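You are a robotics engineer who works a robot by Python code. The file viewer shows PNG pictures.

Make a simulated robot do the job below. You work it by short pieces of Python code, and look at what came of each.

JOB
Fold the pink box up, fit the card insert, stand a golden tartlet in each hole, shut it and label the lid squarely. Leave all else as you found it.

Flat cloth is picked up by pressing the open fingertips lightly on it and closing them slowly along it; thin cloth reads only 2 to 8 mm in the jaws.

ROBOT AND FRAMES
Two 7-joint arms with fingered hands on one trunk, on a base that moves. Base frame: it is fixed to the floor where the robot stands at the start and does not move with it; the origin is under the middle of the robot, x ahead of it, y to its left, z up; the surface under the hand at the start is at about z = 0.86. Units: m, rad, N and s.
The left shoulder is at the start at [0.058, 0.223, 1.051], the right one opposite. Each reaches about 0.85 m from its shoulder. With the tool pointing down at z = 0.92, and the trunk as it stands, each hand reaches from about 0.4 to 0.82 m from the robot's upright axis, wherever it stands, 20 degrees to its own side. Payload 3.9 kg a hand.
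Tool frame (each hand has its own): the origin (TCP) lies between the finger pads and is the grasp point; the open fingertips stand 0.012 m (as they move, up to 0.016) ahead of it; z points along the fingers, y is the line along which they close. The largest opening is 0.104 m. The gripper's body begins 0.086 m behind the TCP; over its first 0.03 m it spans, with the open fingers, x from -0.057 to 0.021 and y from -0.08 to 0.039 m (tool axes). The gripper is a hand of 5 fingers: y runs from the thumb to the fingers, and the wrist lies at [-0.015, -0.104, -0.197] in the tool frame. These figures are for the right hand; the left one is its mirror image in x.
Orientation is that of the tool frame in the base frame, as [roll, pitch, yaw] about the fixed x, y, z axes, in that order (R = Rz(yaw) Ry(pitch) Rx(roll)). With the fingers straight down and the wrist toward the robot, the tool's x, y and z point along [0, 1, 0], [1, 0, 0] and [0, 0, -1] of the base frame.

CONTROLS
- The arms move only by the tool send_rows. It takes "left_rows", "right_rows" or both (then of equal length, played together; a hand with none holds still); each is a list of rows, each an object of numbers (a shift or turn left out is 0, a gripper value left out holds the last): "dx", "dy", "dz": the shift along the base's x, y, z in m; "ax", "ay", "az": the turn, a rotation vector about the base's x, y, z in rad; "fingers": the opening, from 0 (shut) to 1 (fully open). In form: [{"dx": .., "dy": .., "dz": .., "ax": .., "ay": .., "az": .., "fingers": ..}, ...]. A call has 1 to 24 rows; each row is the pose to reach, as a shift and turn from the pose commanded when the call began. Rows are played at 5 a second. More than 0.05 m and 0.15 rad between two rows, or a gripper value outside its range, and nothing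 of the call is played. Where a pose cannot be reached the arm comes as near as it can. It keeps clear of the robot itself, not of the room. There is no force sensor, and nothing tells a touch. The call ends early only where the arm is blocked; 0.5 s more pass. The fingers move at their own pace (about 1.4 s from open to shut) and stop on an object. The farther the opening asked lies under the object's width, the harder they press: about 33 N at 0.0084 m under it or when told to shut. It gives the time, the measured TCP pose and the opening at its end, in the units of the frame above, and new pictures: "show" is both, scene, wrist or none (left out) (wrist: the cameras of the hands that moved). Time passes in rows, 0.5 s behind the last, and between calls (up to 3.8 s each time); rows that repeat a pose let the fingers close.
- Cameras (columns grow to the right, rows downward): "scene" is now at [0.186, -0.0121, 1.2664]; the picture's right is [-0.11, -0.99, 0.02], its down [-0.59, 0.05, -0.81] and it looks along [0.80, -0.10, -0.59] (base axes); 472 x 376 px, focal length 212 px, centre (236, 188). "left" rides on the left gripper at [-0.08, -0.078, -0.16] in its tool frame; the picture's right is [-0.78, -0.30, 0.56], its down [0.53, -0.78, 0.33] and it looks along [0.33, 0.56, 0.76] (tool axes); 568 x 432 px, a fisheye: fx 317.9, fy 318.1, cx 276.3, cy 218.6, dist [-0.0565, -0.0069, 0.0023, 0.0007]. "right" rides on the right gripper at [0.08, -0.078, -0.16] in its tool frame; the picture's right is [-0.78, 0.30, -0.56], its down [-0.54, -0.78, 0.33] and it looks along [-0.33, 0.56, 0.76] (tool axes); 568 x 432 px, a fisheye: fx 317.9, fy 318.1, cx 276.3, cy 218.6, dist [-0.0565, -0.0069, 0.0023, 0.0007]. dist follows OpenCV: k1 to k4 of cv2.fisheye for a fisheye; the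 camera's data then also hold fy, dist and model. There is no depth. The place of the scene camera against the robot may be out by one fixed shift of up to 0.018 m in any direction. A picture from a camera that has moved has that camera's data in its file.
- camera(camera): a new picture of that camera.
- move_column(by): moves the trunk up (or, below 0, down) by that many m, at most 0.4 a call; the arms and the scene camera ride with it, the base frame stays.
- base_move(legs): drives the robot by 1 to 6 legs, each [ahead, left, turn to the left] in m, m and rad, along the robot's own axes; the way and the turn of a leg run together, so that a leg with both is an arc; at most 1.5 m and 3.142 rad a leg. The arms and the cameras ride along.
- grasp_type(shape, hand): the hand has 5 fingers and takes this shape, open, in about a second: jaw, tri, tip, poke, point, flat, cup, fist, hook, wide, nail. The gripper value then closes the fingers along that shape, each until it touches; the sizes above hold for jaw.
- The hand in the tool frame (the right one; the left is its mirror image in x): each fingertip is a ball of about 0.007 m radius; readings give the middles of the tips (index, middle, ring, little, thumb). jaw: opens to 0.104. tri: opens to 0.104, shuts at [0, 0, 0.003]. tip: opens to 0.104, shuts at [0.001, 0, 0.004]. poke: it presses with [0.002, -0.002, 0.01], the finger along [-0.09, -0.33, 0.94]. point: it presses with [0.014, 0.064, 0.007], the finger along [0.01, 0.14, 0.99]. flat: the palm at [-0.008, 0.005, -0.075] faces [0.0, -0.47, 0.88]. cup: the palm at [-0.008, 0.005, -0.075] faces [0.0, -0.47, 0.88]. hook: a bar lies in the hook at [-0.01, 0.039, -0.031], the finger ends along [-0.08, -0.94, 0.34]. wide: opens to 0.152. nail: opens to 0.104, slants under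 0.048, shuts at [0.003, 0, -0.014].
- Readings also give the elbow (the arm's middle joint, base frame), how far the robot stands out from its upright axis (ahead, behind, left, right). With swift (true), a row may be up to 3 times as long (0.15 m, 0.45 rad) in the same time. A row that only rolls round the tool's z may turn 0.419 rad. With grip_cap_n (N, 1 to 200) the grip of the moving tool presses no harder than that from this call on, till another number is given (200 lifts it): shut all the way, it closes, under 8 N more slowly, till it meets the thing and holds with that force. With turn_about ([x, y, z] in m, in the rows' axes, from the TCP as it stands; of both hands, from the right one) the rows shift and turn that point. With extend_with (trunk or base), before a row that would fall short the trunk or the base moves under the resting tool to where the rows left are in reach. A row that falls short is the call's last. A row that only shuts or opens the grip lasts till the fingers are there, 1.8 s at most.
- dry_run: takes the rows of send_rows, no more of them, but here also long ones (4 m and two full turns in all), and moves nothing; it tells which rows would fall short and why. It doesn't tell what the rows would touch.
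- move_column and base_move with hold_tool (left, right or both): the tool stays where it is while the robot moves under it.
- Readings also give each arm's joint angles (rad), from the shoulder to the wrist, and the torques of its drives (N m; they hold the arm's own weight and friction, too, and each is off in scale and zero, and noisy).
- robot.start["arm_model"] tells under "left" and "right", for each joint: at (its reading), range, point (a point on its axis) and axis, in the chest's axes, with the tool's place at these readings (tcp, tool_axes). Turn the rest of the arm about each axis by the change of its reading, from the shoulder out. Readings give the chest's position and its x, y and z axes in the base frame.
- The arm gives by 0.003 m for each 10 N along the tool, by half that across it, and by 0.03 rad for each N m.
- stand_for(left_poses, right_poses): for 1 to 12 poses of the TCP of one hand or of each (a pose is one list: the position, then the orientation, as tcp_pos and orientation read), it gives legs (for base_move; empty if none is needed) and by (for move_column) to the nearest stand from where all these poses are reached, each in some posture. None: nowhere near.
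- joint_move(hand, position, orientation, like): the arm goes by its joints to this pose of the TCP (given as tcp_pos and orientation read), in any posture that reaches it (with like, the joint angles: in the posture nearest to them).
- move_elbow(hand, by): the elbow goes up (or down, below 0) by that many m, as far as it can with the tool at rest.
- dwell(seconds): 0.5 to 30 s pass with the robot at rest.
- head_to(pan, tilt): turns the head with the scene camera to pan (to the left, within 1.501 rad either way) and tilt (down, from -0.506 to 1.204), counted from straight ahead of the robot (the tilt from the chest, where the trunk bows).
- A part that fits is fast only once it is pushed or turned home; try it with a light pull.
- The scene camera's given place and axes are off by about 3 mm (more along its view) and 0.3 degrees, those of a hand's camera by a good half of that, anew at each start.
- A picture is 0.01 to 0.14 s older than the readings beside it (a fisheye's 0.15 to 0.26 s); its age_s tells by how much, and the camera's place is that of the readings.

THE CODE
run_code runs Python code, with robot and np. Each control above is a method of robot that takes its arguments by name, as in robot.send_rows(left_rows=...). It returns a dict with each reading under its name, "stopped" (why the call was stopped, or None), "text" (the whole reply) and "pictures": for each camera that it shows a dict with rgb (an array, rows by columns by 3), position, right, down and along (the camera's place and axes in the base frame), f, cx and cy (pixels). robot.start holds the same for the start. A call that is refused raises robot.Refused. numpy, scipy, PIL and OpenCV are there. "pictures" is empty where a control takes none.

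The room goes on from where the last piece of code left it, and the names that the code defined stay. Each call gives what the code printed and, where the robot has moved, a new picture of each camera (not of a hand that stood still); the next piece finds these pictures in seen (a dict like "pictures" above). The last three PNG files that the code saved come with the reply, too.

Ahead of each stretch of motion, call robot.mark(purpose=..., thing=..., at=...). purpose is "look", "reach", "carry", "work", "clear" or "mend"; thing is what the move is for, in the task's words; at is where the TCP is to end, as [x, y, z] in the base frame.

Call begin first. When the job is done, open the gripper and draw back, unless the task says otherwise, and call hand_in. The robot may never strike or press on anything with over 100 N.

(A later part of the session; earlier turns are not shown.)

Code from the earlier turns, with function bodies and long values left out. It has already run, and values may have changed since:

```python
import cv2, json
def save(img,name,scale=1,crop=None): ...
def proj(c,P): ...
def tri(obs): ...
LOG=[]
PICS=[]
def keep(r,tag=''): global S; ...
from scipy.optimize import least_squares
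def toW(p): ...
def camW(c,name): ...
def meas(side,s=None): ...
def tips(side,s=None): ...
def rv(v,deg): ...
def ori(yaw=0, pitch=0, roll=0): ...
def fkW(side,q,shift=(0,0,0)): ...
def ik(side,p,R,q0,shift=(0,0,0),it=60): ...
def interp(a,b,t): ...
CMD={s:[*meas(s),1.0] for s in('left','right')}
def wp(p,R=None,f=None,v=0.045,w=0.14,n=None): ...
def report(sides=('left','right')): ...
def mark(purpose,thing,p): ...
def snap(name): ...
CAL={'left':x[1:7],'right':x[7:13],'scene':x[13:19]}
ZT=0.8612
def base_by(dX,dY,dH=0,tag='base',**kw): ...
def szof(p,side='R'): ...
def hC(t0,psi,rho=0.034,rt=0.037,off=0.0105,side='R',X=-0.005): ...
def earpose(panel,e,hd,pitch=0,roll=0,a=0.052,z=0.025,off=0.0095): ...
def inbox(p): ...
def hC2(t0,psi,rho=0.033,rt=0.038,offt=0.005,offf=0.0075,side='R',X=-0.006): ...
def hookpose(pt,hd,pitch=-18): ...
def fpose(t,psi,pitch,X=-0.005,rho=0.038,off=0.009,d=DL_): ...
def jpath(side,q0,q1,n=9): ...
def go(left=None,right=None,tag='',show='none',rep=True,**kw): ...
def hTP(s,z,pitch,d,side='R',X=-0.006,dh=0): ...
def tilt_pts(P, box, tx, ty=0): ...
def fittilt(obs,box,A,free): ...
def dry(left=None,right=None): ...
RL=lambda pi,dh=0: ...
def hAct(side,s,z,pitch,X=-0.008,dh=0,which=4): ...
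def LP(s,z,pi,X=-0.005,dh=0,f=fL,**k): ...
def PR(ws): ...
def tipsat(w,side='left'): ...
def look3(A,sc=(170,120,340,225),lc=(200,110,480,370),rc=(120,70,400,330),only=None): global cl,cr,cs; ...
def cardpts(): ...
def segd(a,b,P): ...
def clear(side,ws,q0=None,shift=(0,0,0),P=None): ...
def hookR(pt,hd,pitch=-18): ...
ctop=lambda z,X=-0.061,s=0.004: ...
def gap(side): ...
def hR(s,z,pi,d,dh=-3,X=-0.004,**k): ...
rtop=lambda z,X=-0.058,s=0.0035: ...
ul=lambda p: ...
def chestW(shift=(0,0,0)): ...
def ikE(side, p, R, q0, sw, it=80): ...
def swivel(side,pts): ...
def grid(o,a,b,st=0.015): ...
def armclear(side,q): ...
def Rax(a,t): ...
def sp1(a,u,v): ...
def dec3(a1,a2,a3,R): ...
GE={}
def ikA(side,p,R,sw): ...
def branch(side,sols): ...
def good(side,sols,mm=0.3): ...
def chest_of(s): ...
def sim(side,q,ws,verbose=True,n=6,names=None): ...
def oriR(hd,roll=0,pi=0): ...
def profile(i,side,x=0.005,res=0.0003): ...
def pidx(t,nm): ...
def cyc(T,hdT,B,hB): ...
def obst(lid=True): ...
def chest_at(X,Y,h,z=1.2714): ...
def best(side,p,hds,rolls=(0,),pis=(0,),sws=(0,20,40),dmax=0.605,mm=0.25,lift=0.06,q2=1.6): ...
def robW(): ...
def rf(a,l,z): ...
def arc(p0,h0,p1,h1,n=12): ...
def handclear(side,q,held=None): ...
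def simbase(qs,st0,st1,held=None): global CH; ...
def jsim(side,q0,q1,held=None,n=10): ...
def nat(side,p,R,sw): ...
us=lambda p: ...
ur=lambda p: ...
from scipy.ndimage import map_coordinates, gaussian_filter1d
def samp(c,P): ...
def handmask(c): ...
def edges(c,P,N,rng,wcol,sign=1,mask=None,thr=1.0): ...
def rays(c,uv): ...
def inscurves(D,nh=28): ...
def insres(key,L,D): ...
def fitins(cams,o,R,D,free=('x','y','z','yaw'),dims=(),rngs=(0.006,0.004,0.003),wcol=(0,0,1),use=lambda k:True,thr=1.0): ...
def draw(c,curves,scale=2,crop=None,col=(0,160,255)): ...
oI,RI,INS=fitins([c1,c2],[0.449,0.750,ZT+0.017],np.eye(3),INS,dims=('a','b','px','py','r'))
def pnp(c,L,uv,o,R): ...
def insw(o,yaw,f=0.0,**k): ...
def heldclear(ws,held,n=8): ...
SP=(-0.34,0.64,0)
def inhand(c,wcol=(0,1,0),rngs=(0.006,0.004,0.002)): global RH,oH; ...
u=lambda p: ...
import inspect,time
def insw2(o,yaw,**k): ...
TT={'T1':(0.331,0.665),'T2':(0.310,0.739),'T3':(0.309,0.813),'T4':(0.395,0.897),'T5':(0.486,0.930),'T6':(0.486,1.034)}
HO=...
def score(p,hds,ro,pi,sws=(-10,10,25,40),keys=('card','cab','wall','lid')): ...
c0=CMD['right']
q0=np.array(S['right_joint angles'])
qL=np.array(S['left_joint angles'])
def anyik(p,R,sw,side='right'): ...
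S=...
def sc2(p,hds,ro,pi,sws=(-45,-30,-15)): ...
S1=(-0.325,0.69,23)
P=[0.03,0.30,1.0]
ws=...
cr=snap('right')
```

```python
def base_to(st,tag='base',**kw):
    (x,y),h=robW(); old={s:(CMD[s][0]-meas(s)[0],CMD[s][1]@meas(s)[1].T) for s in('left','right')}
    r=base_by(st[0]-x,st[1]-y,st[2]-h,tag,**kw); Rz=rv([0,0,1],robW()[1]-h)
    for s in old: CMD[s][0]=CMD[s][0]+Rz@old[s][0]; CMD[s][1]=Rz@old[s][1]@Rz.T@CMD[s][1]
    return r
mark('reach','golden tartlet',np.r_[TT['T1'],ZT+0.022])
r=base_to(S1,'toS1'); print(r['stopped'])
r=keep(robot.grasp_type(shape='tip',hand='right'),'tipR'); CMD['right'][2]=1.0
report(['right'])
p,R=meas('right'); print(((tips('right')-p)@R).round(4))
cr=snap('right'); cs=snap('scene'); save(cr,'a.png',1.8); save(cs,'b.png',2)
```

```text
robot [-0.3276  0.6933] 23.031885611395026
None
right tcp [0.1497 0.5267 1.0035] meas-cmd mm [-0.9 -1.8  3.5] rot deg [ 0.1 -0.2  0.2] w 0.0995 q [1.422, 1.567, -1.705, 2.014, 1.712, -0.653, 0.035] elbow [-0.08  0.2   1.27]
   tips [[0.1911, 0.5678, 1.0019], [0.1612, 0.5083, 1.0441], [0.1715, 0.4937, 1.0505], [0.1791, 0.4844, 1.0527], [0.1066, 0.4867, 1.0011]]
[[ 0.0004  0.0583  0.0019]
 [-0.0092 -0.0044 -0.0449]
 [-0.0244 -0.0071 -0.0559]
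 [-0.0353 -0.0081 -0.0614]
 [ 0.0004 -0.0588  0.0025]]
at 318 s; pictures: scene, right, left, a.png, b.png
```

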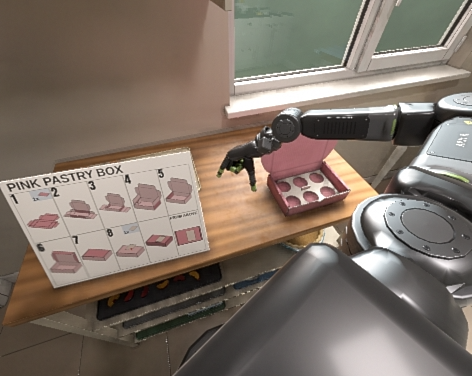

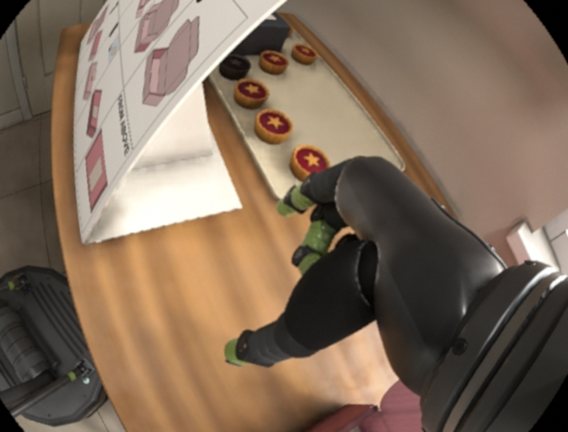

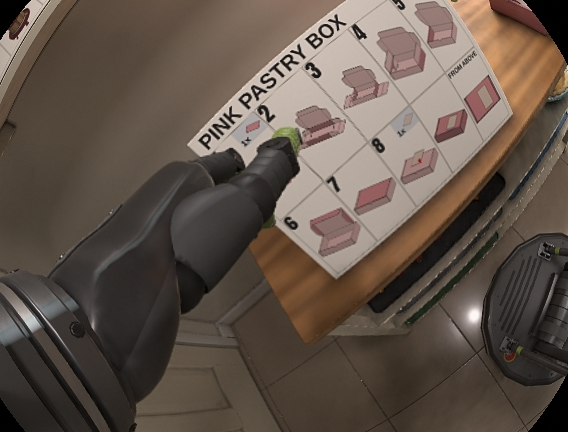

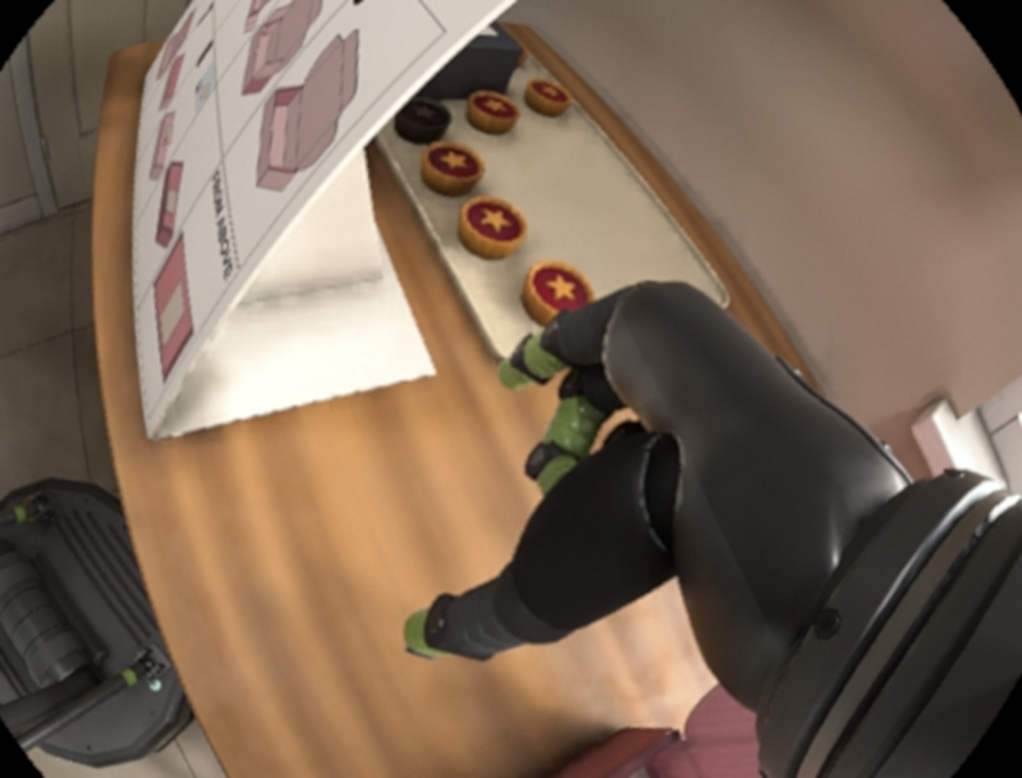

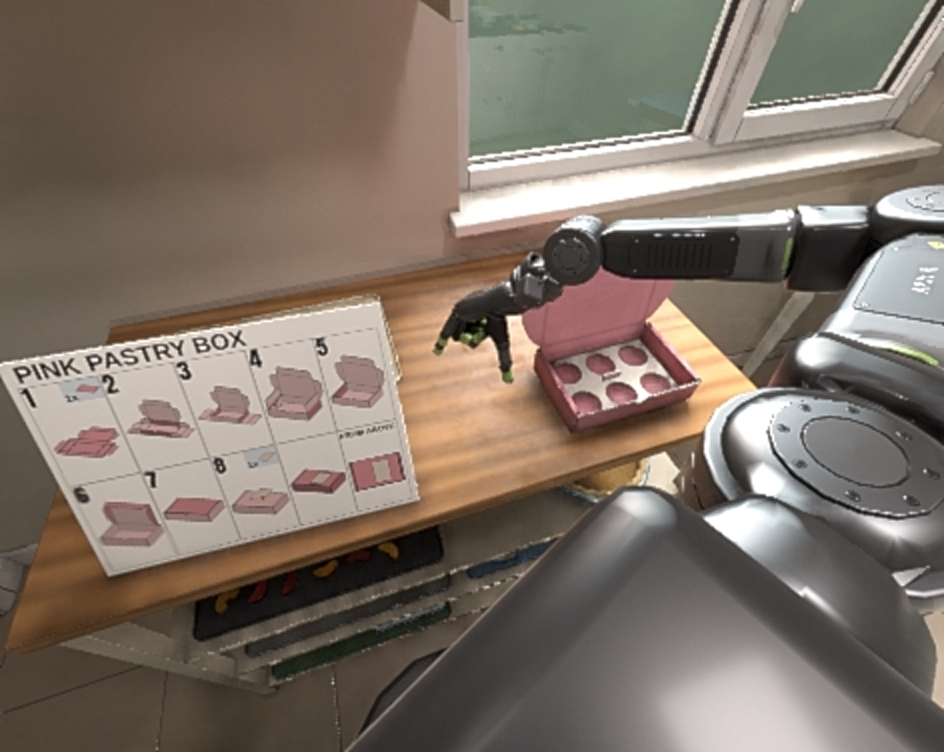

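```python
print([(i,p[0],p[1]) for i,p in enumerate(PICS)][-45:])
save(cr,'a.png',5,(200,20,360,200))
```

```text
[(211, 'snap', 'right'), (212, 'snap', 'scene'), (213, 'snap', 'left'), (214, 'snap', 'right'), (215, 'snap', 'scene'), (216, 'snap', 'left'), (217, 'snap', 'right'), (218, 'snap', 'scene'), (219, 'snap', 'left'), (220, 'snap', 'right'), (221, 'snap', 'scene'), (222, 'snap', 'left'), (223, 'snap', 'right'), (224, 'snap', 'scene'), (225, 'snap', 'left'), (226, 'snap', 'right'), (227, 'snap', 'scene'), (228, 'snap', 'left'), (229, 'snap', 'right'), (230, 'toSN', 'scene'), (231, 'snap', 'scene'), (232, 'snap', 'right'), (233, 'snap', 'left'), (234, 'head', 'scene'), (235, 'snap', 'scene'), (236, 'snap', 'right'), (237, 'snap', 'scene'), (238, 'snap', 'right'), (239, 'snap', 'right'), (240, 'snap', 'right'), (241, 'toSP', 'scene'), (242, 'snap', 'scene'), (243, 'snap', 'right'), (244, 'snap', 'left'), (245, 'snap', 'scene'), (246, 'snap', 'right'), (247, 'snap', 'left'), (248, 'snap', 'right'), (249, 'snap', 'scene'), (250, 'snap', 'right'), (251, 'snap', 'right'), (252, 'snap', 'right'), (253, 'toS1', 'scene'), (254, 'snap', 'right'), (255, 'snap', 'scene')]
at 318 s; pictures: a.png
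```

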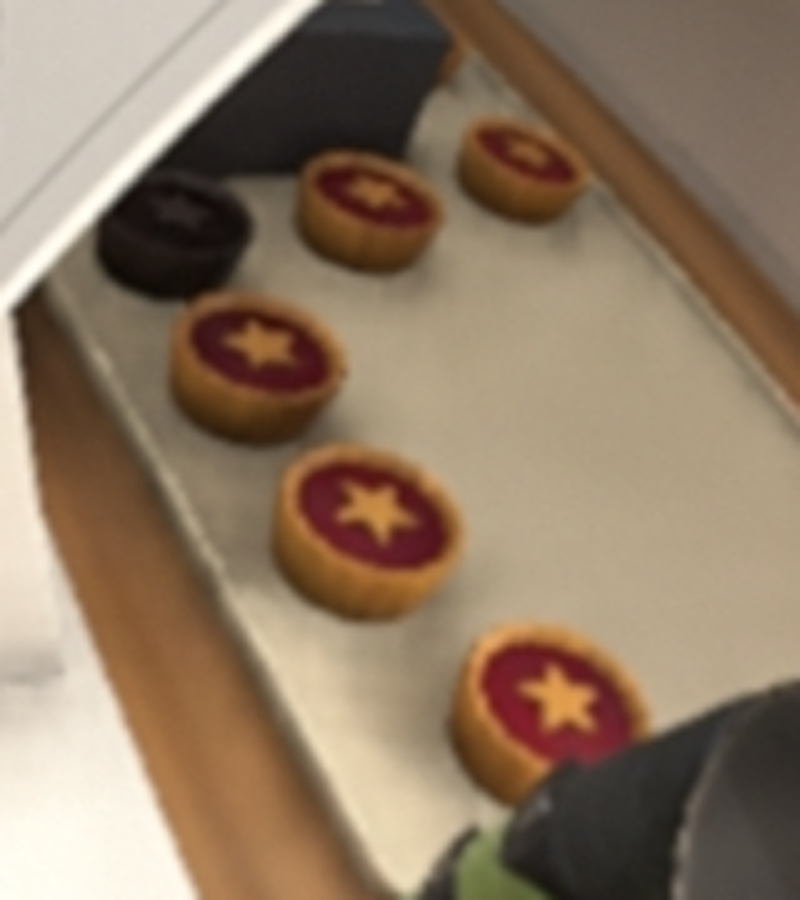

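```python
from scipy.spatial import ConvexHull
from scipy.ndimage import map_coordinates
TD=dict(rt=0.0265,rb=0.023,h=0.023,zb=0.003,rj=0.021,zj=0.022)
th_=np.linspace(0,2*np.pi,48,endpoint=False); CIR=np.c_[np.cos(th_),np.sin(th_),0*th_]
def tpts(o,D,R=np.eye(3)): return o+np.vstack([D['rb']*CIR,D['rt']*CIR+[0,0,D['h']]])@R.T
def thull(c,o,D,R=np.eye(3)):
    uv=proj(c,tpts(o,D,R)); H=ConvexHull(uv); return uv[H.vertices],H.equations
def imedges(c,uv,n,rng,chan,sign,mk,thr):
    t=np.linspace(-rng,rng,33); Q=uv[:,None]+t[None,:,None]*n[:,None]
    v=map_coordinates(chan,[Q[...,1],Q[...,0]],order=1,mode='nearest'); g=gaussian_filter1d(v,1.5,axis=1,order=1)*sign*16/rng
    k=g[:,2:-2].argmax(1)+2; i=np.arange(len(uv)); a,b,d=g[i,k-1],g[i,k],g[i,k+1]; dk=0.5*(a-d)/(a-2*b+d-1e-9)
    E=uv+((k+np.clip(dk,-1,1)-16)*rng/16)[:,None]*n; H,W_=chan.shape
    ok=(b>thr)&(k>2)&(k<30)&(E[:,0]>3)&(E[:,0]<W_-4)&(E[:,1]>3)&(E[:,1]<H-4)
    ok&=~mk[np.clip(E[:,1].round().astype(int),0,H-1),np.clip(E[:,0].round().astype(int),0,W_-1)]
    return E[ok]
def fmask(c):
    im=c['rgb'].astype(float); g=(im[...,1]>im[...,0]+5)&(im[...,1]>im[...,2]+15); dk=(im.max(-1)<90)&(im[...,0]<1.35*im[...,2]+6)
    m=cv2.morphologyEx((g|dk).astype(np.uint8),cv2.MORPH_OPEN,np.ones((3,3),np.uint8))
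    return cv2.dilate(m,np.ones((7,7),np.uint8))>0
def tobs(c,o,D,rng,R=np.eye(3),sil=True):
    im=c['rgb'].astype(float); mk=fmask(c); V,_=thull(c,o,D,R)
    d=np.roll(V,-1,0)-V; L=np.linalg.norm(d,axis=1); s=np.r_[0,np.cumsum(L)]; t=np.linspace(0,s[-1],50,endpoint=False); i=np.searchsorted(s,t,'right')-1
    uv=V[i]+d[i]*((t-s[i])/L[i])[:,None]; n=np.c_[d[i,1],-d[i,0]]/L[i,None]; n*=np.sign(((uv-uv.mean(0))*n).sum(1))[:,None]
    E=imedges(c,uv,n,rng,im[...,2],1,mk,6) if sil else np.zeros((0,2))
    J=o+(D['rj']*CIR+[0,0,D['zj']])@R.T; uv=proj(c,J); d=np.roll(uv,-1,0)-np.roll(uv,1,0); n=np.c_[d[:,1],-d[:,0]]/np.linalg.norm(d,axis=1)[:,None]; n*=np.sign(((uv-uv.mean(0))*n).sum(1))[:,None]
    return E,imedges(c,uv,n,min(rng,4),im[...,1],1,mk,6)
def tres(c,o,D,E,J,R=np.eye(3)):
    out=[]
    if len(E): _,eq=thull(c,o,D,R); out.append((E@eq[:,:2].T+eq[:,2]).max(1))
    if len(J):
        eq=ConvexHull(proj(c,o+(D['rj']*CIR+[0,0,D['zj']])@R.T)).equations; out.append((J@eq[:,:2].T+eq[:,2]).max(1))
    return np.concatenate(out) if out else np.zeros(0)
def fitT(cams,T0,D,dims=(),rngs=(6,3,2),vis=None,pr=True):
    D=dict(D); T={k:np.array(v[:2],float) for k,v in T0.items()}; ks=list(T)
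    for rng in rngs:
        ob=[(c,k,*tobs(c,np.r_[T[k],ZT+D['zb']],D,rng)) for i,c in enumerate(cams) for k in ks if vis is None or k in vis[i]]
        def un(x): return {k:T[k]+x[2*i:2*i+2] for i,k in enumerate(ks)},{k:D[k]+(x[2*len(ks)+dims.index(k)] if k in dims else 0) for k in D}
        def f(x):
            TT_,DD=un(x); return np.concatenate([tres(c,np.r_[TT_[k],ZT+DD['zb']],DD,E,J) for c,k,E,J in ob])
        so=least_squares(f,np.zeros(2*len(ks)+len(dims)),x_scale=0.001,diff_step=None,loss='cauchy',f_scale=0.5); T,D=un(so.x)
    if pr: print({k:v.round(4).tolist() for k,v in T.items()},{k:round(float(D[k]),4) for k in dims},'n',len(so.fun),'mad px %.2f'%np.median(np.abs(so.fun)))
    return T,D
def drawT(c,T,D,scale=4,crop=None,R=np.eye(3)):
    H,W_=c['rgb'].shape[:2]; crop=crop or (0,0,W_,H)
    im=cv2.resize(np.ascontiguousarray(c['rgb'][crop[1]:crop[3],crop[0]:crop[2]]),None,fx=scale,fy=scale,interpolation=cv2.INTER_CUBIC)
    for k,v in T.items():
        o=np.r_[v[:2],ZT+D['zb']] if len(v)==2 else np.array(v)
        for uv in (thull(c,o,D,R)[0],proj(c,o+(D['rj']*CIR+[0,0,D['zj']])@R.T)):
            cv2.polylines(im,[np.round(((uv-crop[:2]+0.5)*scale-0.5)*16).astype(np.int32)],True,(0,90,255),1,cv2.LINE_AA,4)
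    return im
def camOf(i):
    return camW(PICS[i][2],PICS[i][1])
for i in (232,236,238,239,240,252,254):
    c=camOf(i); print(i,np.array(c['position']).round(3),{k:proj(c,np.r_[v,ZT+0.025][None])[0].round(0).tolist() for k,v in TT.items()})
save(np.vstack([np.hstack([drawT(camOf(i),TT,TD,1) for i in (232,236)]),np.hstack([drawT(camOf(i),TT,TD,1) for i in (240,254)])]),'a.png',1.3)
```

```text
232 [0.172 0.614 1.347] {'T1': [206.0, 289.0], 'T2': [181.0, 247.0], 'T3': [169.0, 204.0], 'T4': [204.0, 157.0], 'T5': [243.0, 141.0], 'T6': [229.0, 102.0]}
236 [0.172 0.613 1.347] {'T1': [207.0, 289.0], 'T2': [181.0, 246.0], 'T3': [169.0, 203.0], 'T4': [205.0, 156.0], 'T5': [243.0, 140.0], 'T6': [229.0, 102.0]}
238 [0.366 0.779 1.111] {'T1': [303.0, 459.0], 'T2': [199.0, 459.0], 'T3': [100.0, 417.0], 'T4': [52.0, 261.0], 'T5': [83.0, 159.0], 'T6': [20.0, 125.0]}
239 [0.372 0.783 1.065] {'T1': [333.0, 482.0], 'T2': [210.0, 489.0], 'T3': [86.0, 439.0], 'T4': [30.0, 247.0], 'T5': [72.0, 131.0], 'T6': [7.0, 99.0]}
240 [0.37  0.777 1.121] {'T1': [294.0, 461.0], 'T2': [193.0, 460.0], 'T3': [98.0, 419.0], 'T4': [51.0, 269.0], 'T5': [80.0, 169.0], 'T6': [18.0, 134.0]}
252 [-0.06   0.3    1.177] {'T1': [201.0, 36.0], 'T2': [170.0, 24.0], 'T3': [149.0, 13.0], 'T4': [161.0, -5.0], 'T5': [182.0, -15.0], 'T6': [161.0, -23.0]}
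254 [0.071 0.491 1.176] {'T1': [310.0, 158.0], 'T2': [273.0, 121.0], 'T3': [251.0, 88.0], 'T4': [274.0, 57.0], 'T5': [304.0, 49.0], 'T6': [281.0, 25.0]}
at 318 s; pictures: a.png
```

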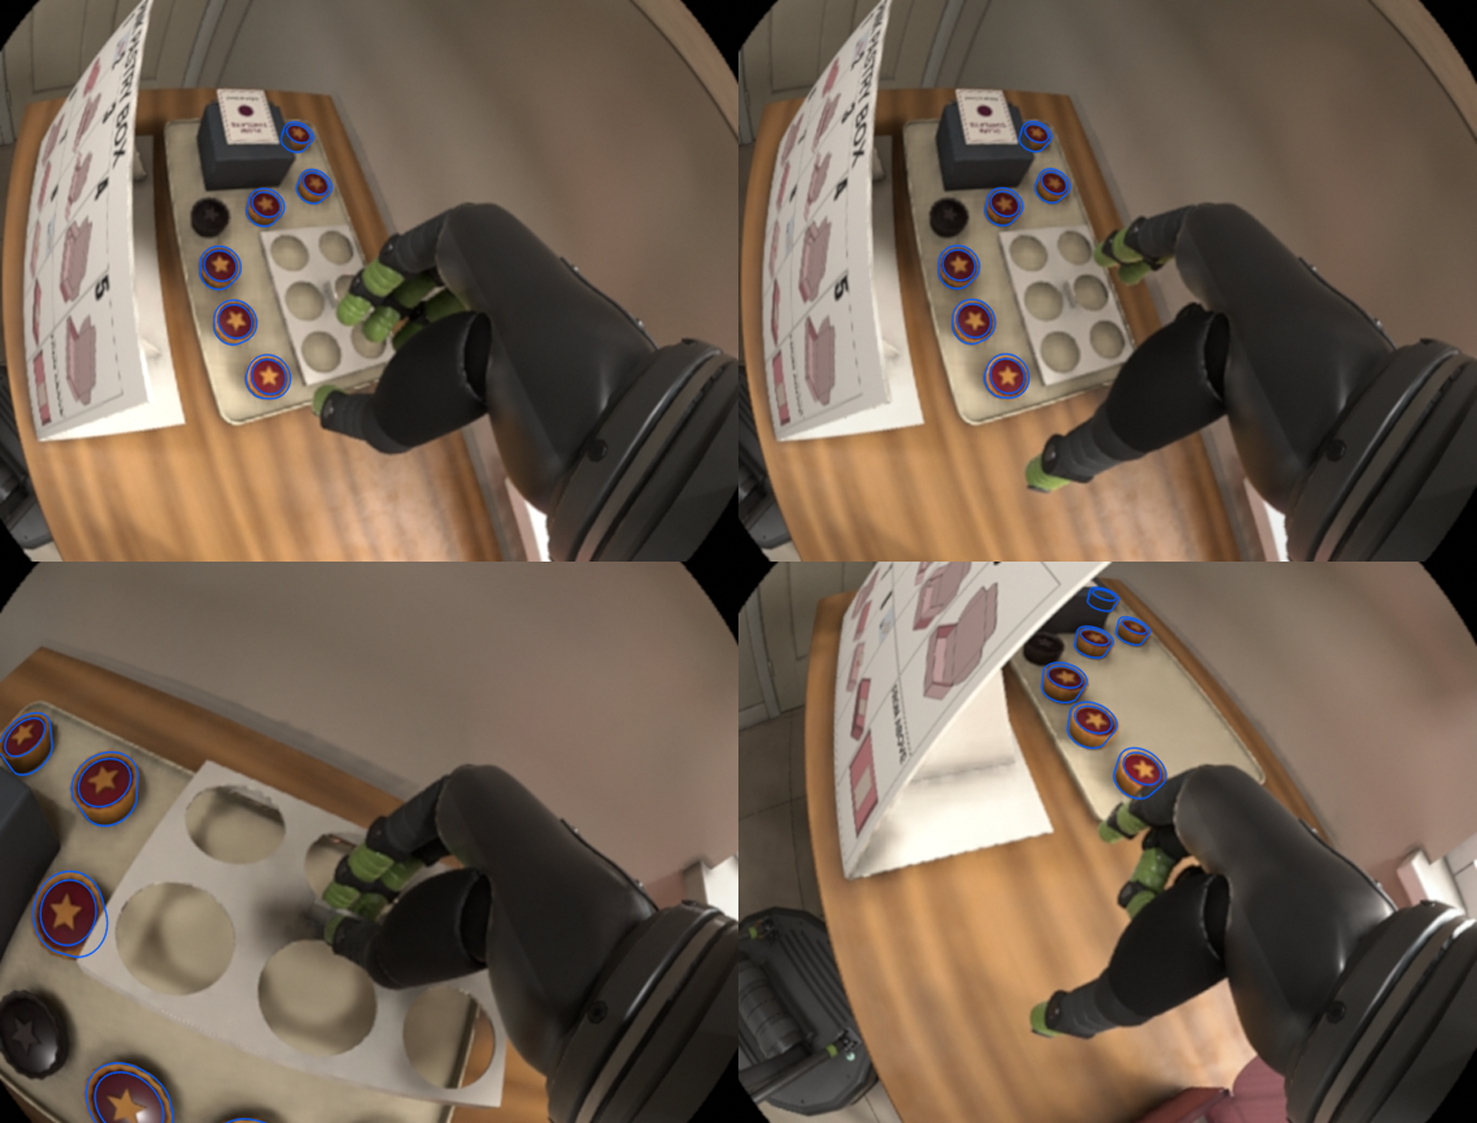

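```python
cams=[camOf(i) for i in (236,238,239,254)]
vis=[('T1','T2','T3','T4','T5'),('T4','T5','T6'),('T4','T5','T6'),('T1','T2','T3','T4','T5')]
T2_,TD2=fitT(cams,TT,TD,dims=('rt','rb','h','zb','rj','zj'),vis=vis,rngs=(5,3,2,2))
T3_,_=fitT([camOf(254)],{k:TT[k] for k in('T1','T2','T3')},TD2,dims=('zb',))
T4_,_=fitT([camOf(236)],{k:TT[k] for k in('T1','T2','T3')},TD2,dims=('zb',))
save(np.hstack([drawT(camOf(254),T2_,TD2,4,(200,20,360,200)),drawT(camOf(239),T2_,TD2,4,(0,90,160,270))]),'a.png',1)
```

```text
{'T1': [0.3321, 0.6629], 'T2': [0.3123, 0.7375], 'T3': [0.3103, 0.812], 'T4': [0.3943, 0.8966], 'T5': [0.4865, 0.9307], 'T6': [0.4865, 1.0374]} {'rt': 0.0244, 'rb': 0.0238, 'h': 0.0225, 'zb': 0.0024, 'rj': 0.0223, 'zj': 0.0213} n 1372 mad px 0.57
{'T1': [0.3326, 0.6626], 'T2': [0.3127, 0.7369], 'T3': [0.3105, 0.8111]} {'zb': 0.0025} n 261 mad px 0.40
{'T1': [0.3296, 0.6627], 'T2': [0.3097, 0.737], 'T3': [0.308, 0.8104]} {'zb': 0.0077} n 294 mad px 0.33
at 318 s; pictures: a.png
```

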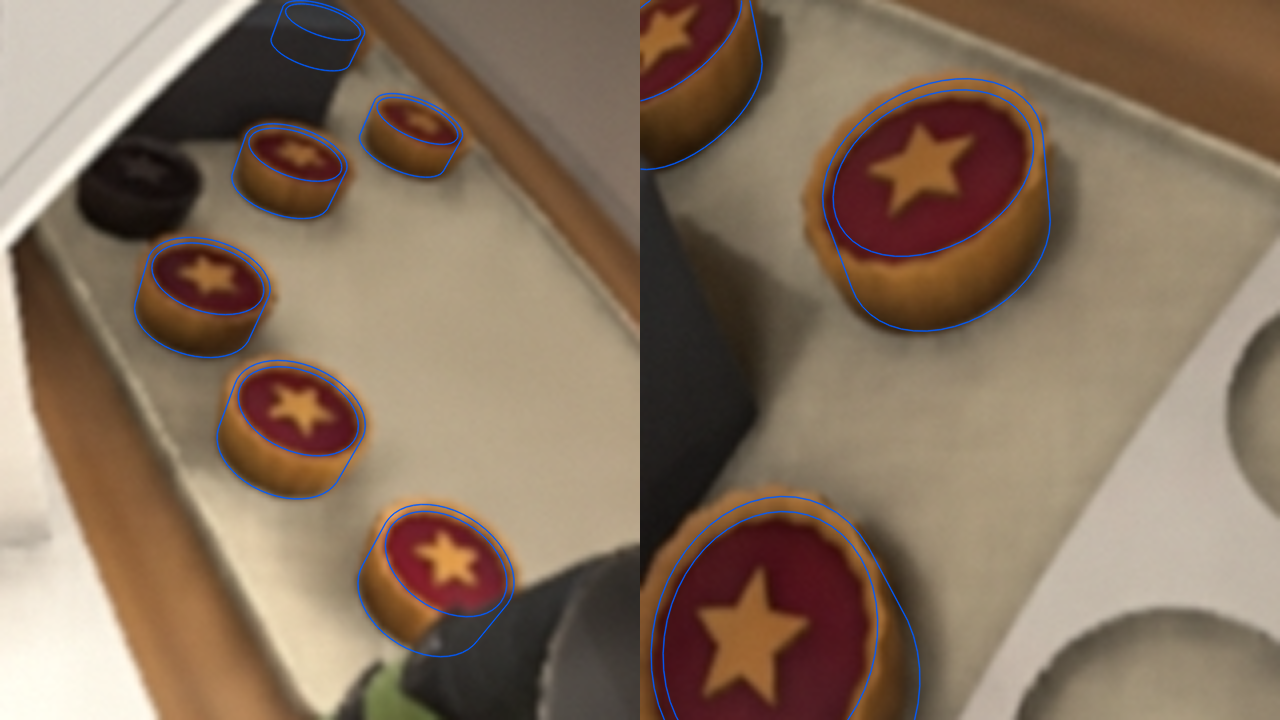

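```python
def tobs(c,o,D,rng,R=np.eye(3),sil=True):
    im=c['rgb'].astype(float); mk=fmask(c); V,_=thull(c,o,D,R)
    d=np.roll(V,-1,0)-V; L=np.linalg.norm(d,axis=1); s=np.r_[0,np.cumsum(L)]; t=np.linspace(0,s[-1],50,endpoint=False); i=np.searchsorted(s,t,'right')-1
    uv=V[i]+d[i]*((t-s[i])/L[i])[:,None]; n=np.c_[d[i,1],-d[i,0]]/L[i,None]; n*=np.sign(((uv-uv.mean(0))*n).sum(1))[:,None]
    E=imedges(c,uv,n,rng,200*im[...,2]/(im[...,0]+8),1,mk,8) if sil else np.zeros((0,2))
    J=o+(D['rj']*CIR+[0,0,D['zj']])@R.T; uv=proj(c,J); d=np.roll(uv,-1,0)-np.roll(uv,1,0); n=np.c_[d[:,1],-d[:,0]]/np.linalg.norm(d,axis=1)[:,None]; n*=np.sign(((uv-uv.mean(0))*n).sum(1))[:,None]
    return E,imedges(c,uv,n,min(rng,4),200*im[...,1]/(im[...,0]+8),1,mk,8)
T2_,TD2=fitT(cams,TT,TD,dims=('rt','rb','h','zb','rj','zj'),vis=vis,rngs=(5,3,2,2))
T3_,_=fitT([camOf(254)],{k:TT[k] for k in('T1','T2','T3')},TD2)
T4_,_=fitT([camOf(236)],{k:TT[k] for k in('T1','T2','T3')},TD2)
save(np.hstack([drawT(camOf(254),T2_,TD2,4,(200,20,360,200)),drawT(camOf(239),T2_,TD2,4,(0,90,160,270))]),'a.png',1)
```

```text
{'T1': [0.3312, 0.6633], 'T2': [0.3108, 0.7381], 'T3': [0.3092, 0.812], 'T4': [0.3937, 0.8965], 'T5': [0.4861, 0.9304], 'T6': [0.4867, 1.0371]} {'rt': 0.0279, 'rb': 0.023, 'h': 0.0214, 'zb': 0.0032, 'rj': 0.0216, 'zj': 0.0209} n 1363 mad px 0.52
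{'T1': [0.3317, 0.6626], 'T2': [0.3115, 0.7369], 'T3': [0.3096, 0.811]} {} n 259 mad px 0.38
{'T1': [0.3302, 0.6643], 'T2': [0.3102, 0.7385], 'T3': [0.3088, 0.8122]} {} n 294 mad px 0.24
at 318 s; pictures: a.png
```

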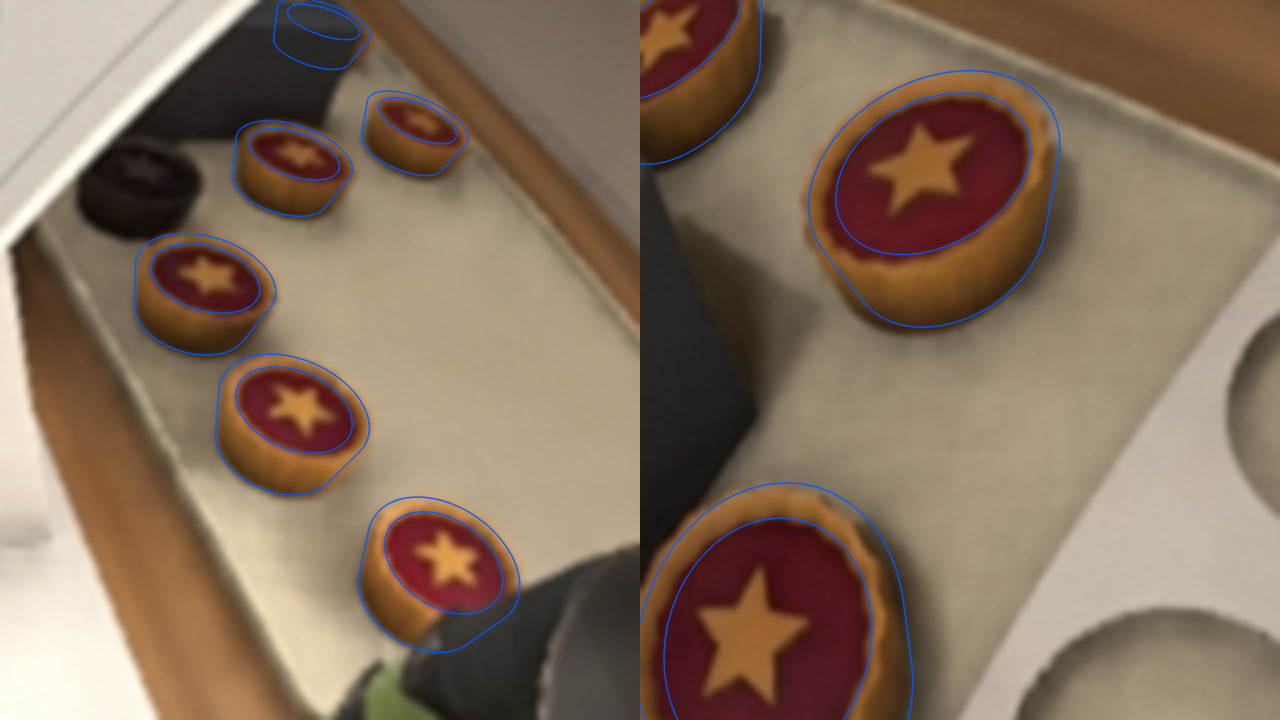

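```python
TD=dict(TD2,rt=0.0275); TT=dict(T2_); TT['T1']=np.array([0.3316,0.6627]); TT['T2']=np.array([0.3114,0.737])
MT=np.array([0.0005,0,0.004]); ZG=ZT+0.003+0.016
def tw(xy,z,hd,ro=16,pi=0,f=None,**k):
    R=ori(hd,pi,ro); return wp(np.r_[xy[:2],z]-R@MT+OFF(),R,f,**k)
def OFF(): return np.array([0,0,-0.002])
def simfull(ws,q=None,held=None):
    q=np.array(S['right_joint angles']) if q is None else q
    for w in ws:
        cur=fkW('right',q)[:2]; hc={}
        qq=q
        for t in np.linspace(0,1,7)[1:]:
            qq=ik('right',*interp(cur,(w['p'],w['R']),t),qq)[0]
            for k,v in handclear('right',qq,held).items(): hc[k]=min(hc.get(k,9),v)
        q,_,_,_=sim('right',q,[w]); print('        hand',{k:v for k,v in hc.items() if v<0.1})
    return q
ws=[tw([0.27,0.575],0.975,50,f=0.8),tw(TT['T1'],ZG+0.045,55,f=0.68),tw(TT['T1'],ZG,55)]
q=simfull(ws); dry(right=ws)
print(CMD['right'][0]-meas('right')[0])
```

```text
0 e0.000 m0.58 sw9 d0.50 {'card': 0.081, 'cab': 0.152, 'wall': 0.272, 'lid': 0.042} [ 1.4  1.1 -1.7  1.4  2.  -0.7 -0.4] el [0.02 0.28 1.24]
        hand {'card': 0.069, 'lid': 0.055}
   0 e0.000 m0.71 sw6 d0.59 {'card': 0.045, 'cab': 0.154, 'wall': 0.205, 'lid': 0.046} [ 1.3  0.7 -1.6  0.9  2.2 -0.8 -0.6] el [0.08 0.4  1.2 ]
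        hand {'card': 0.087}
   0 e0.000 m0.67 sw5 d0.60 {'card': 0.054, 'cab': 0.184, 'wall': 0.205, 'lid': 0.045} [ 1.2  0.7 -1.5  0.8  2.2 -0.8 -0.7] el [0.07 0.42 1.17]
        hand {'card': 0.076}
right every row is in reach
[ 0.0009  0.0018 -0.0035]
at 318 s; pictures: scene
```

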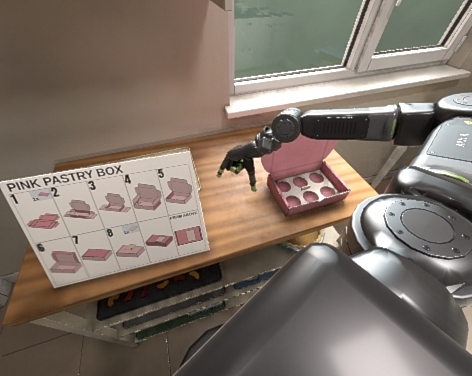

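```python
mark('reach','golden tartlet',ws[-1]['p'])
r=go(right=ws[:2],tag='hovT1')
def sw_(): return swivel('right',fkW('right',np.array(S['right_joint angles']))[2])
print('sw',sw_(),armclear('right',np.array(S['right_joint angles']))[0])
p,R=meas('right'); print(((tips('right')-p)@R).round(4))
cr=snap('right'); Tn,_=fitT([cr],{'T1':TT['T1']},TD); Tn2,_=fitT([cr],{k:TT[k] for k in('T1','T2','T3')},TD,dims=('zb',))
save(drawT(cr,Tn,TD,2),'a.png')
```

```text
hovT1 rows 6 t 319.9
right tcp [0.3272 0.6583 0.9328] meas-cmd mm [-5.7 -3.5  5.9] rot deg [ 0.1 -0.1  0.3] w 0.0695 q [1.272, 0.775, -1.55, 0.972, 2.103, -0.824, -0.578] elbow [0.07 0.39 1.2 ]
   tips [[0.3495, 0.6916, 0.9277], [0.343, 0.6432, 0.9762], [0.355, 0.6302, 0.9798], [0.3643, 0.6225, 0.9821], [0.3024, 0.6239, 0.9304]]
sw 4.232967340405072 {'card': 0.045, 'cab': 0.171, 'wall': 0.213, 'lid': 0.064}
[[-0.0008  0.0401  0.0052]
 [-0.0088 -0.0033 -0.0477]
 [-0.0244 -0.0071 -0.0559]
 [-0.0353 -0.0081 -0.0614]
 [ 0.0001 -0.0423  0.0024]]
{'T1': [0.3282, 0.6612]} {} n 96 mad px 0.73
{'T1': [0.327, 0.6602], 'T2': [0.3076, 0.7333], 'T3': [0.3059, 0.8064]} {'zb': 0.0078} n 274 mad px 0.36
at 320 s; pictures: scene, right, a.png
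```

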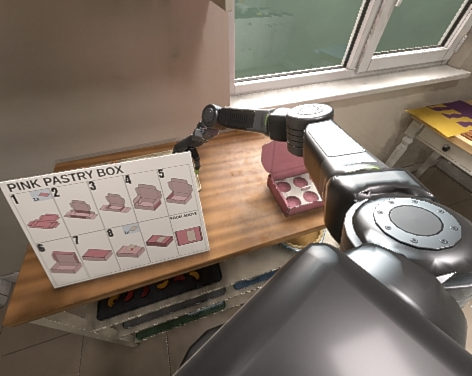

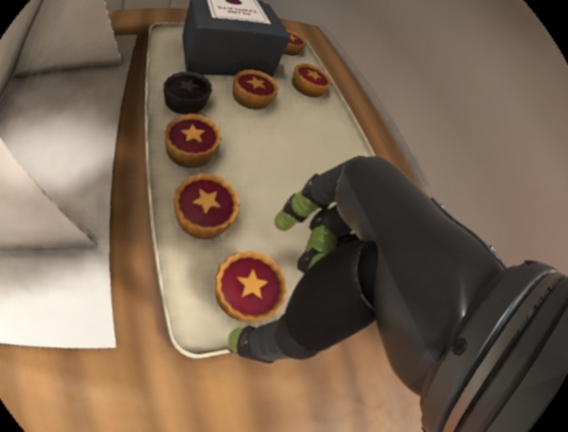

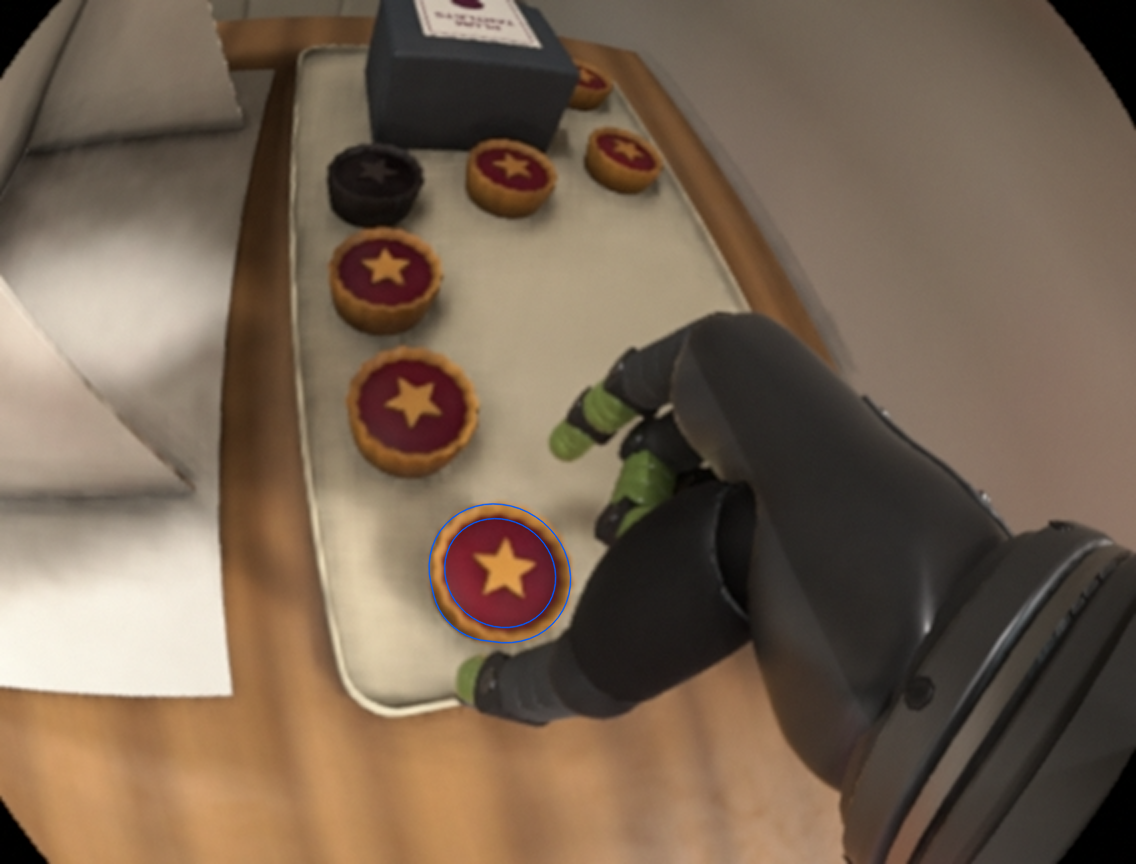

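```python
def fresh(name='right'):
    global S
    r=robot.camera(camera=name); c=r['pictures'][name]
    if 'right_tcp_pos' in r: S={**S,**{k:v for k,v in r.items() if k in S and k not in('pictures','text')}}
    PICS.append(('snap',name,c,S)); return camW(c,name),r
cr,r=fresh(); print(r['text'][:1500]); report(['right']); print(CAL)
Tn2,_=fitT([cr],{k:TT[k] for k in('T1','T2','T3','T4','T5')},TD,dims=('zb',))
Tn2,_=fitT([cr],{k:TT[k] for k in('T1','T2','T3','T4','T5')},TD,dims=('zb','rt','rb','h','rj','zj'))
```

```text
taken
right tcp [0.3272 0.6583 0.9328] meas-cmd mm [-5.7 -3.5  5.9] rot deg [ 0.1 -0.1  0.3] w 0.0695 q [1.272, 0.775, -1.55, 0.972, 2.103, -0.824, -0.578] elbow [0.07 0.39 1.2 ]
   tips [[0.3495, 0.6916, 0.9277], [0.343, 0.6432, 0.9762], [0.355, 0.6302, 0.9798], [0.3643, 0.6225, 0.9821], [0.3024, 0.6239, 0.9304]]
{'left': array([-0.0011,  0.0004,  0.0014, -0.0011,  0.0016, -0.0059]), 'right': array([-0.0001,  0.005 ,  0.0003,  0.0001, -0.0035, -0.0008]), 'scene': array([-0.0075,  0.0035, -0.0087,  0.0106, -0.012 ,  0.0005])}
{'T1': [0.3272, 0.6604], 'T2': [0.3077, 0.7336], 'T3': [0.3061, 0.8068], 'T4': [0.3907, 0.8902], 'T5': [0.4824, 0.923]} {'zb': 0.0071} n 449 mad px 0.41
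{'T1': [0.3675, 0.6891], 'T2': [0.3373, 0.8025], 'T3': [0.3348, 0.9158], 'T4': [0.465, 1.0431], 'T5': [0.6065, 1.094]} {'zb': -0.1209, 'rt': 0.0423, 'rb': 0.0365, 'h': 0.0311, 'rj': 0.0337, 'zj': 0.0291} n 452 mad px 0.37
at 320 s; pictures: none, as the robot has not moved
```

```python
Tn3,TD3=fitT([cr,camOf(254)],{k:TT[k] for k in('T1','T2','T3','T4','T5')},TD,dims=('zb','rt','rb','h','rj','zj'))
# star centroids
def star(c,xy,z=ZT+0.024,r=0.016):
    im=c['rgb'].astype(float); uv=proj(c,np.r_[xy,z]+r*CIR); m=np.zeros(im.shape[:2],np.uint8); cv2.fillPoly(m,[np.round(uv).astype(np.int32)],1)
    g=im[...,1]/(im[...,0]+8); v=g[m>0]; t=(np.percentile(v,10)+np.percentile(v,92))/2; w=np.clip((g-t)*10+0.5,0,1)*m
    Y,X=np.indices(w.shape); return np.array([(w*X).sum(),(w*Y).sum()])/w.sum()
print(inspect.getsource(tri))
for k in('T1','T2','T3','T4','T5'):
    print(k,tri((cr,star(cr,Tn3[k])),(camOf(254),star(camOf(254),Tn3[k]))))
```

```text
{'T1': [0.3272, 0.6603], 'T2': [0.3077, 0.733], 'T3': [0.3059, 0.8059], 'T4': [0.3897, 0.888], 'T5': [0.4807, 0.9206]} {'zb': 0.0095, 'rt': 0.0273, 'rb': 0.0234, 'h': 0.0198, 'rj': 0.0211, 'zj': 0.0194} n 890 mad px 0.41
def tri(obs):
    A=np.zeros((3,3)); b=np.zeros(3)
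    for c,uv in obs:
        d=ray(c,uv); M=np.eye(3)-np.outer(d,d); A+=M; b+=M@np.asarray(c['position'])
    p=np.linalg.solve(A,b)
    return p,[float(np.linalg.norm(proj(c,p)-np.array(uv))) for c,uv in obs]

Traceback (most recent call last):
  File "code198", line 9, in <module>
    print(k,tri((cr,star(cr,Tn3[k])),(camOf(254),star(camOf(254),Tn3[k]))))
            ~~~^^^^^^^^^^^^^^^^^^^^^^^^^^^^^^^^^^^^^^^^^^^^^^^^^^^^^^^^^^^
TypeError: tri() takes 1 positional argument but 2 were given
at 320 s; pictures: none, as the robot has not moved
```

```python
c254=camOf(254)
for k in('T1','T2','T3','T4','T5'):
    o=[(cr,star(cr,Tn3[k],ZT+0.029)),(c254,star(c254,Tn3[k],ZT+0.029))]; p,e=tri(o); print(k,(p-[0,0,ZT]).round(4),np.round(e,2))
for k in('T4','T5'):
    o=[(camOf(i),star(camOf(i),TT[k])) for i in(236,238,239)]; p,e=tri(o); print(k,'SN',(p-[0,0,ZT]).round(4),np.round(e,2))
im=cv2.resize(cr['rgb'],None,fx=2,fy=2,interpolation=cv2.INTER_CUBIC)
for t in tips('right'):
    uv=proj(cr,t); d=np.linalg.norm(t-cr['position']); cv2.circle(im,tuple(np.round((uv+0.5)*2-0.5).astype(int)),int(0.007/d*318*2),(0,0,255),1)
save(im,'a.png',2,(400,380,760,760))
for t,s in LOG[-14:]: print(t,{k:np.round(s[k],4).tolist() for k in s if k.startswith('chest') and ('pos' in k or 'z' in k)},s['robot x, y, heading'])
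```

```text
T1 [0.3279 0.6602 0.0298] [0.41 0.23]
T2 [0.3078 0.7331 0.03  ] [0.51 0.29]
T3 [0.306  0.8068 0.0297] [0.3  0.18]
T4 [0.3883 0.8861 0.0323] [0.07 0.05]
T5 [0.4788 0.9189 0.0327] [0.13 0.09]
T4 SN [0.3922 0.8947 0.0297] [0.56 1.21 1.21]
T5 SN [0.4827 0.9269 0.0305] [0.48 1.44 1.8 ]
elb {'chest position': [0.5484, 0.4644, 1.2719]} [0.5769, 0.4599, -0.125]
head {'chest position': [0.5485, 0.4643, 1.272]} [0.5769, 0.4599, -0.125]
toIns {'chest position': [0.5493, 0.4647, 1.2749]} [0.5769, 0.4599, -0.125]
gripIns {'chest position': [0.5488, 0.4648, 1.2749]} [0.5769, 0.4599, -0.125]
liftIns {'chest position': [0.5491, 0.4642, 1.2748]} [0.5769, 0.4599, -0.125]
upIns {'chest position': [0.5483, 0.4638, 1.2742]} [0.5769, 0.4599, -0.125]
toSP {'chest position': [0.5264, 0.4822, 1.2735]} [0.5475, 0.4603, -0.764]
hovIns {'chest position': [0.5267, 0.4823, 1.273]} [0.5475, 0.4603, -0.762]
insLow1 {'chest position': [0.5269, 0.4818, 1.2737]} [0.5475, 0.4603, -0.762]
insLow2 {'chest position': [0.5269, 0.482, 1.2737]} [0.5475, 0.4603, -0.762]
relIns {'chest position': [0.5248, 0.4816, 1.2743]} [0.5475, 0.4603, -0.762]
toS1 {'chest position': [0.5649, 0.4972, 1.274]} [0.5926, 0.4907, -0.352]
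tipR {'chest position': [0.5646, 0.497, 1.274]} [0.5926, 0.4908, -0.352]
hovT1 {'chest position': [0.565, 0.4974, 1.2755]} [0.5926, 0.4908, -0.352]
at 320 s; pictures: a.png
```

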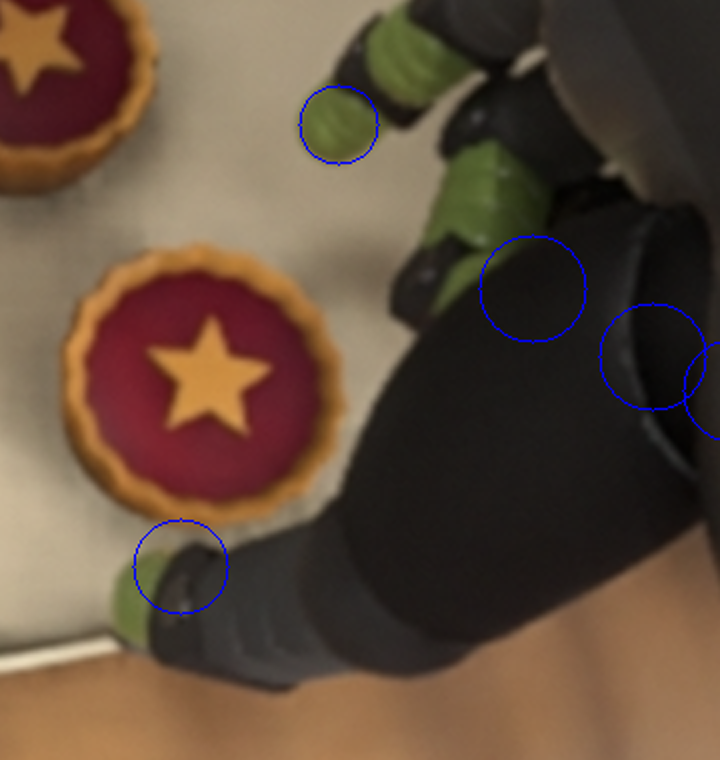

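```python
def tipim(i,crop=(200,170,360,380)):
    c=camOf(i); s=PICS[i][3]; im=cv2.resize(c['rgb'],None,fx=3,fy=3,interpolation=cv2.INTER_CUBIC)
    T=np.array([toW(t) for t in np.array(s['right_fingertips'] if 'right_fingertips' in s else s[[k for k in s if k.startswith('right') and 'tip' in k][0]]).reshape(-1,3)])
    for t in T[[0,4]]:
        uv=proj(c,t); d=np.linalg.norm(t-c['position']); cv2.circle(im,tuple(np.round((uv+0.5)*3-0.5).astype(int)),int(0.007/d*318*3),(0,0,255),1)
    return im[crop[1]*3:crop[3]*3,crop[0]*3:crop[2]*3]
save(np.hstack([tipim(252),tipim(254),tipim(len(PICS)-1)]),'a.png')
```

```text
at 320 s; pictures: a.png
```

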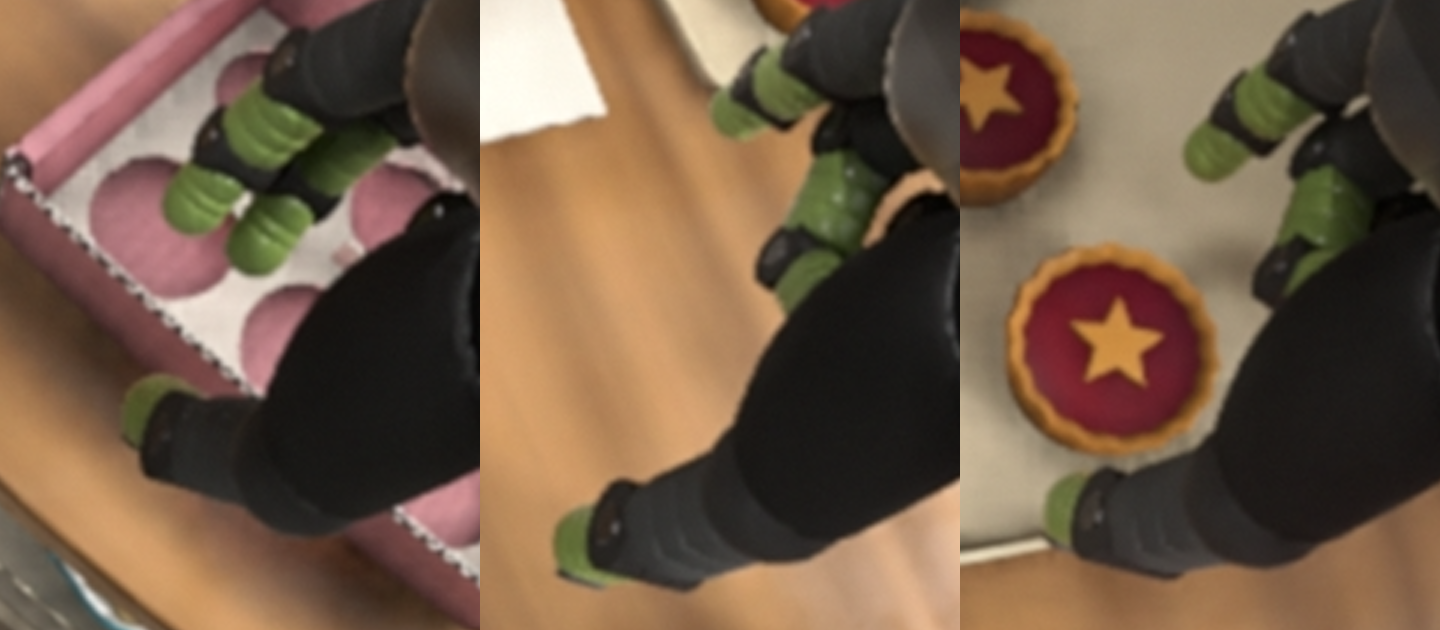

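```python
def tipim(i,crop=(200,170,360,380)):
    global S
    c=camOf(i); So=S; S=PICS[i][3]; T=tips('right'); S=So
    im=cv2.resize(c['rgb'],None,fx=3,fy=3,interpolation=cv2.INTER_CUBIC)
    for t in T[[0,4]]:
        uv=proj(c,t); d=np.linalg.norm(t-c['position']); cv2.circle(im,tuple(np.round((uv+0.5)*3-0.5).astype(int)),int(0.007/d*318*3),(0,0,255),1)
    return im[crop[1]*3:crop[3]*3,crop[0]*3:crop[2]*3]
save(np.hstack([tipim(252),tipim(254),tipim(len(PICS)-1)]),'a.png')
```

```text
at 320 s; pictures: a.png
```

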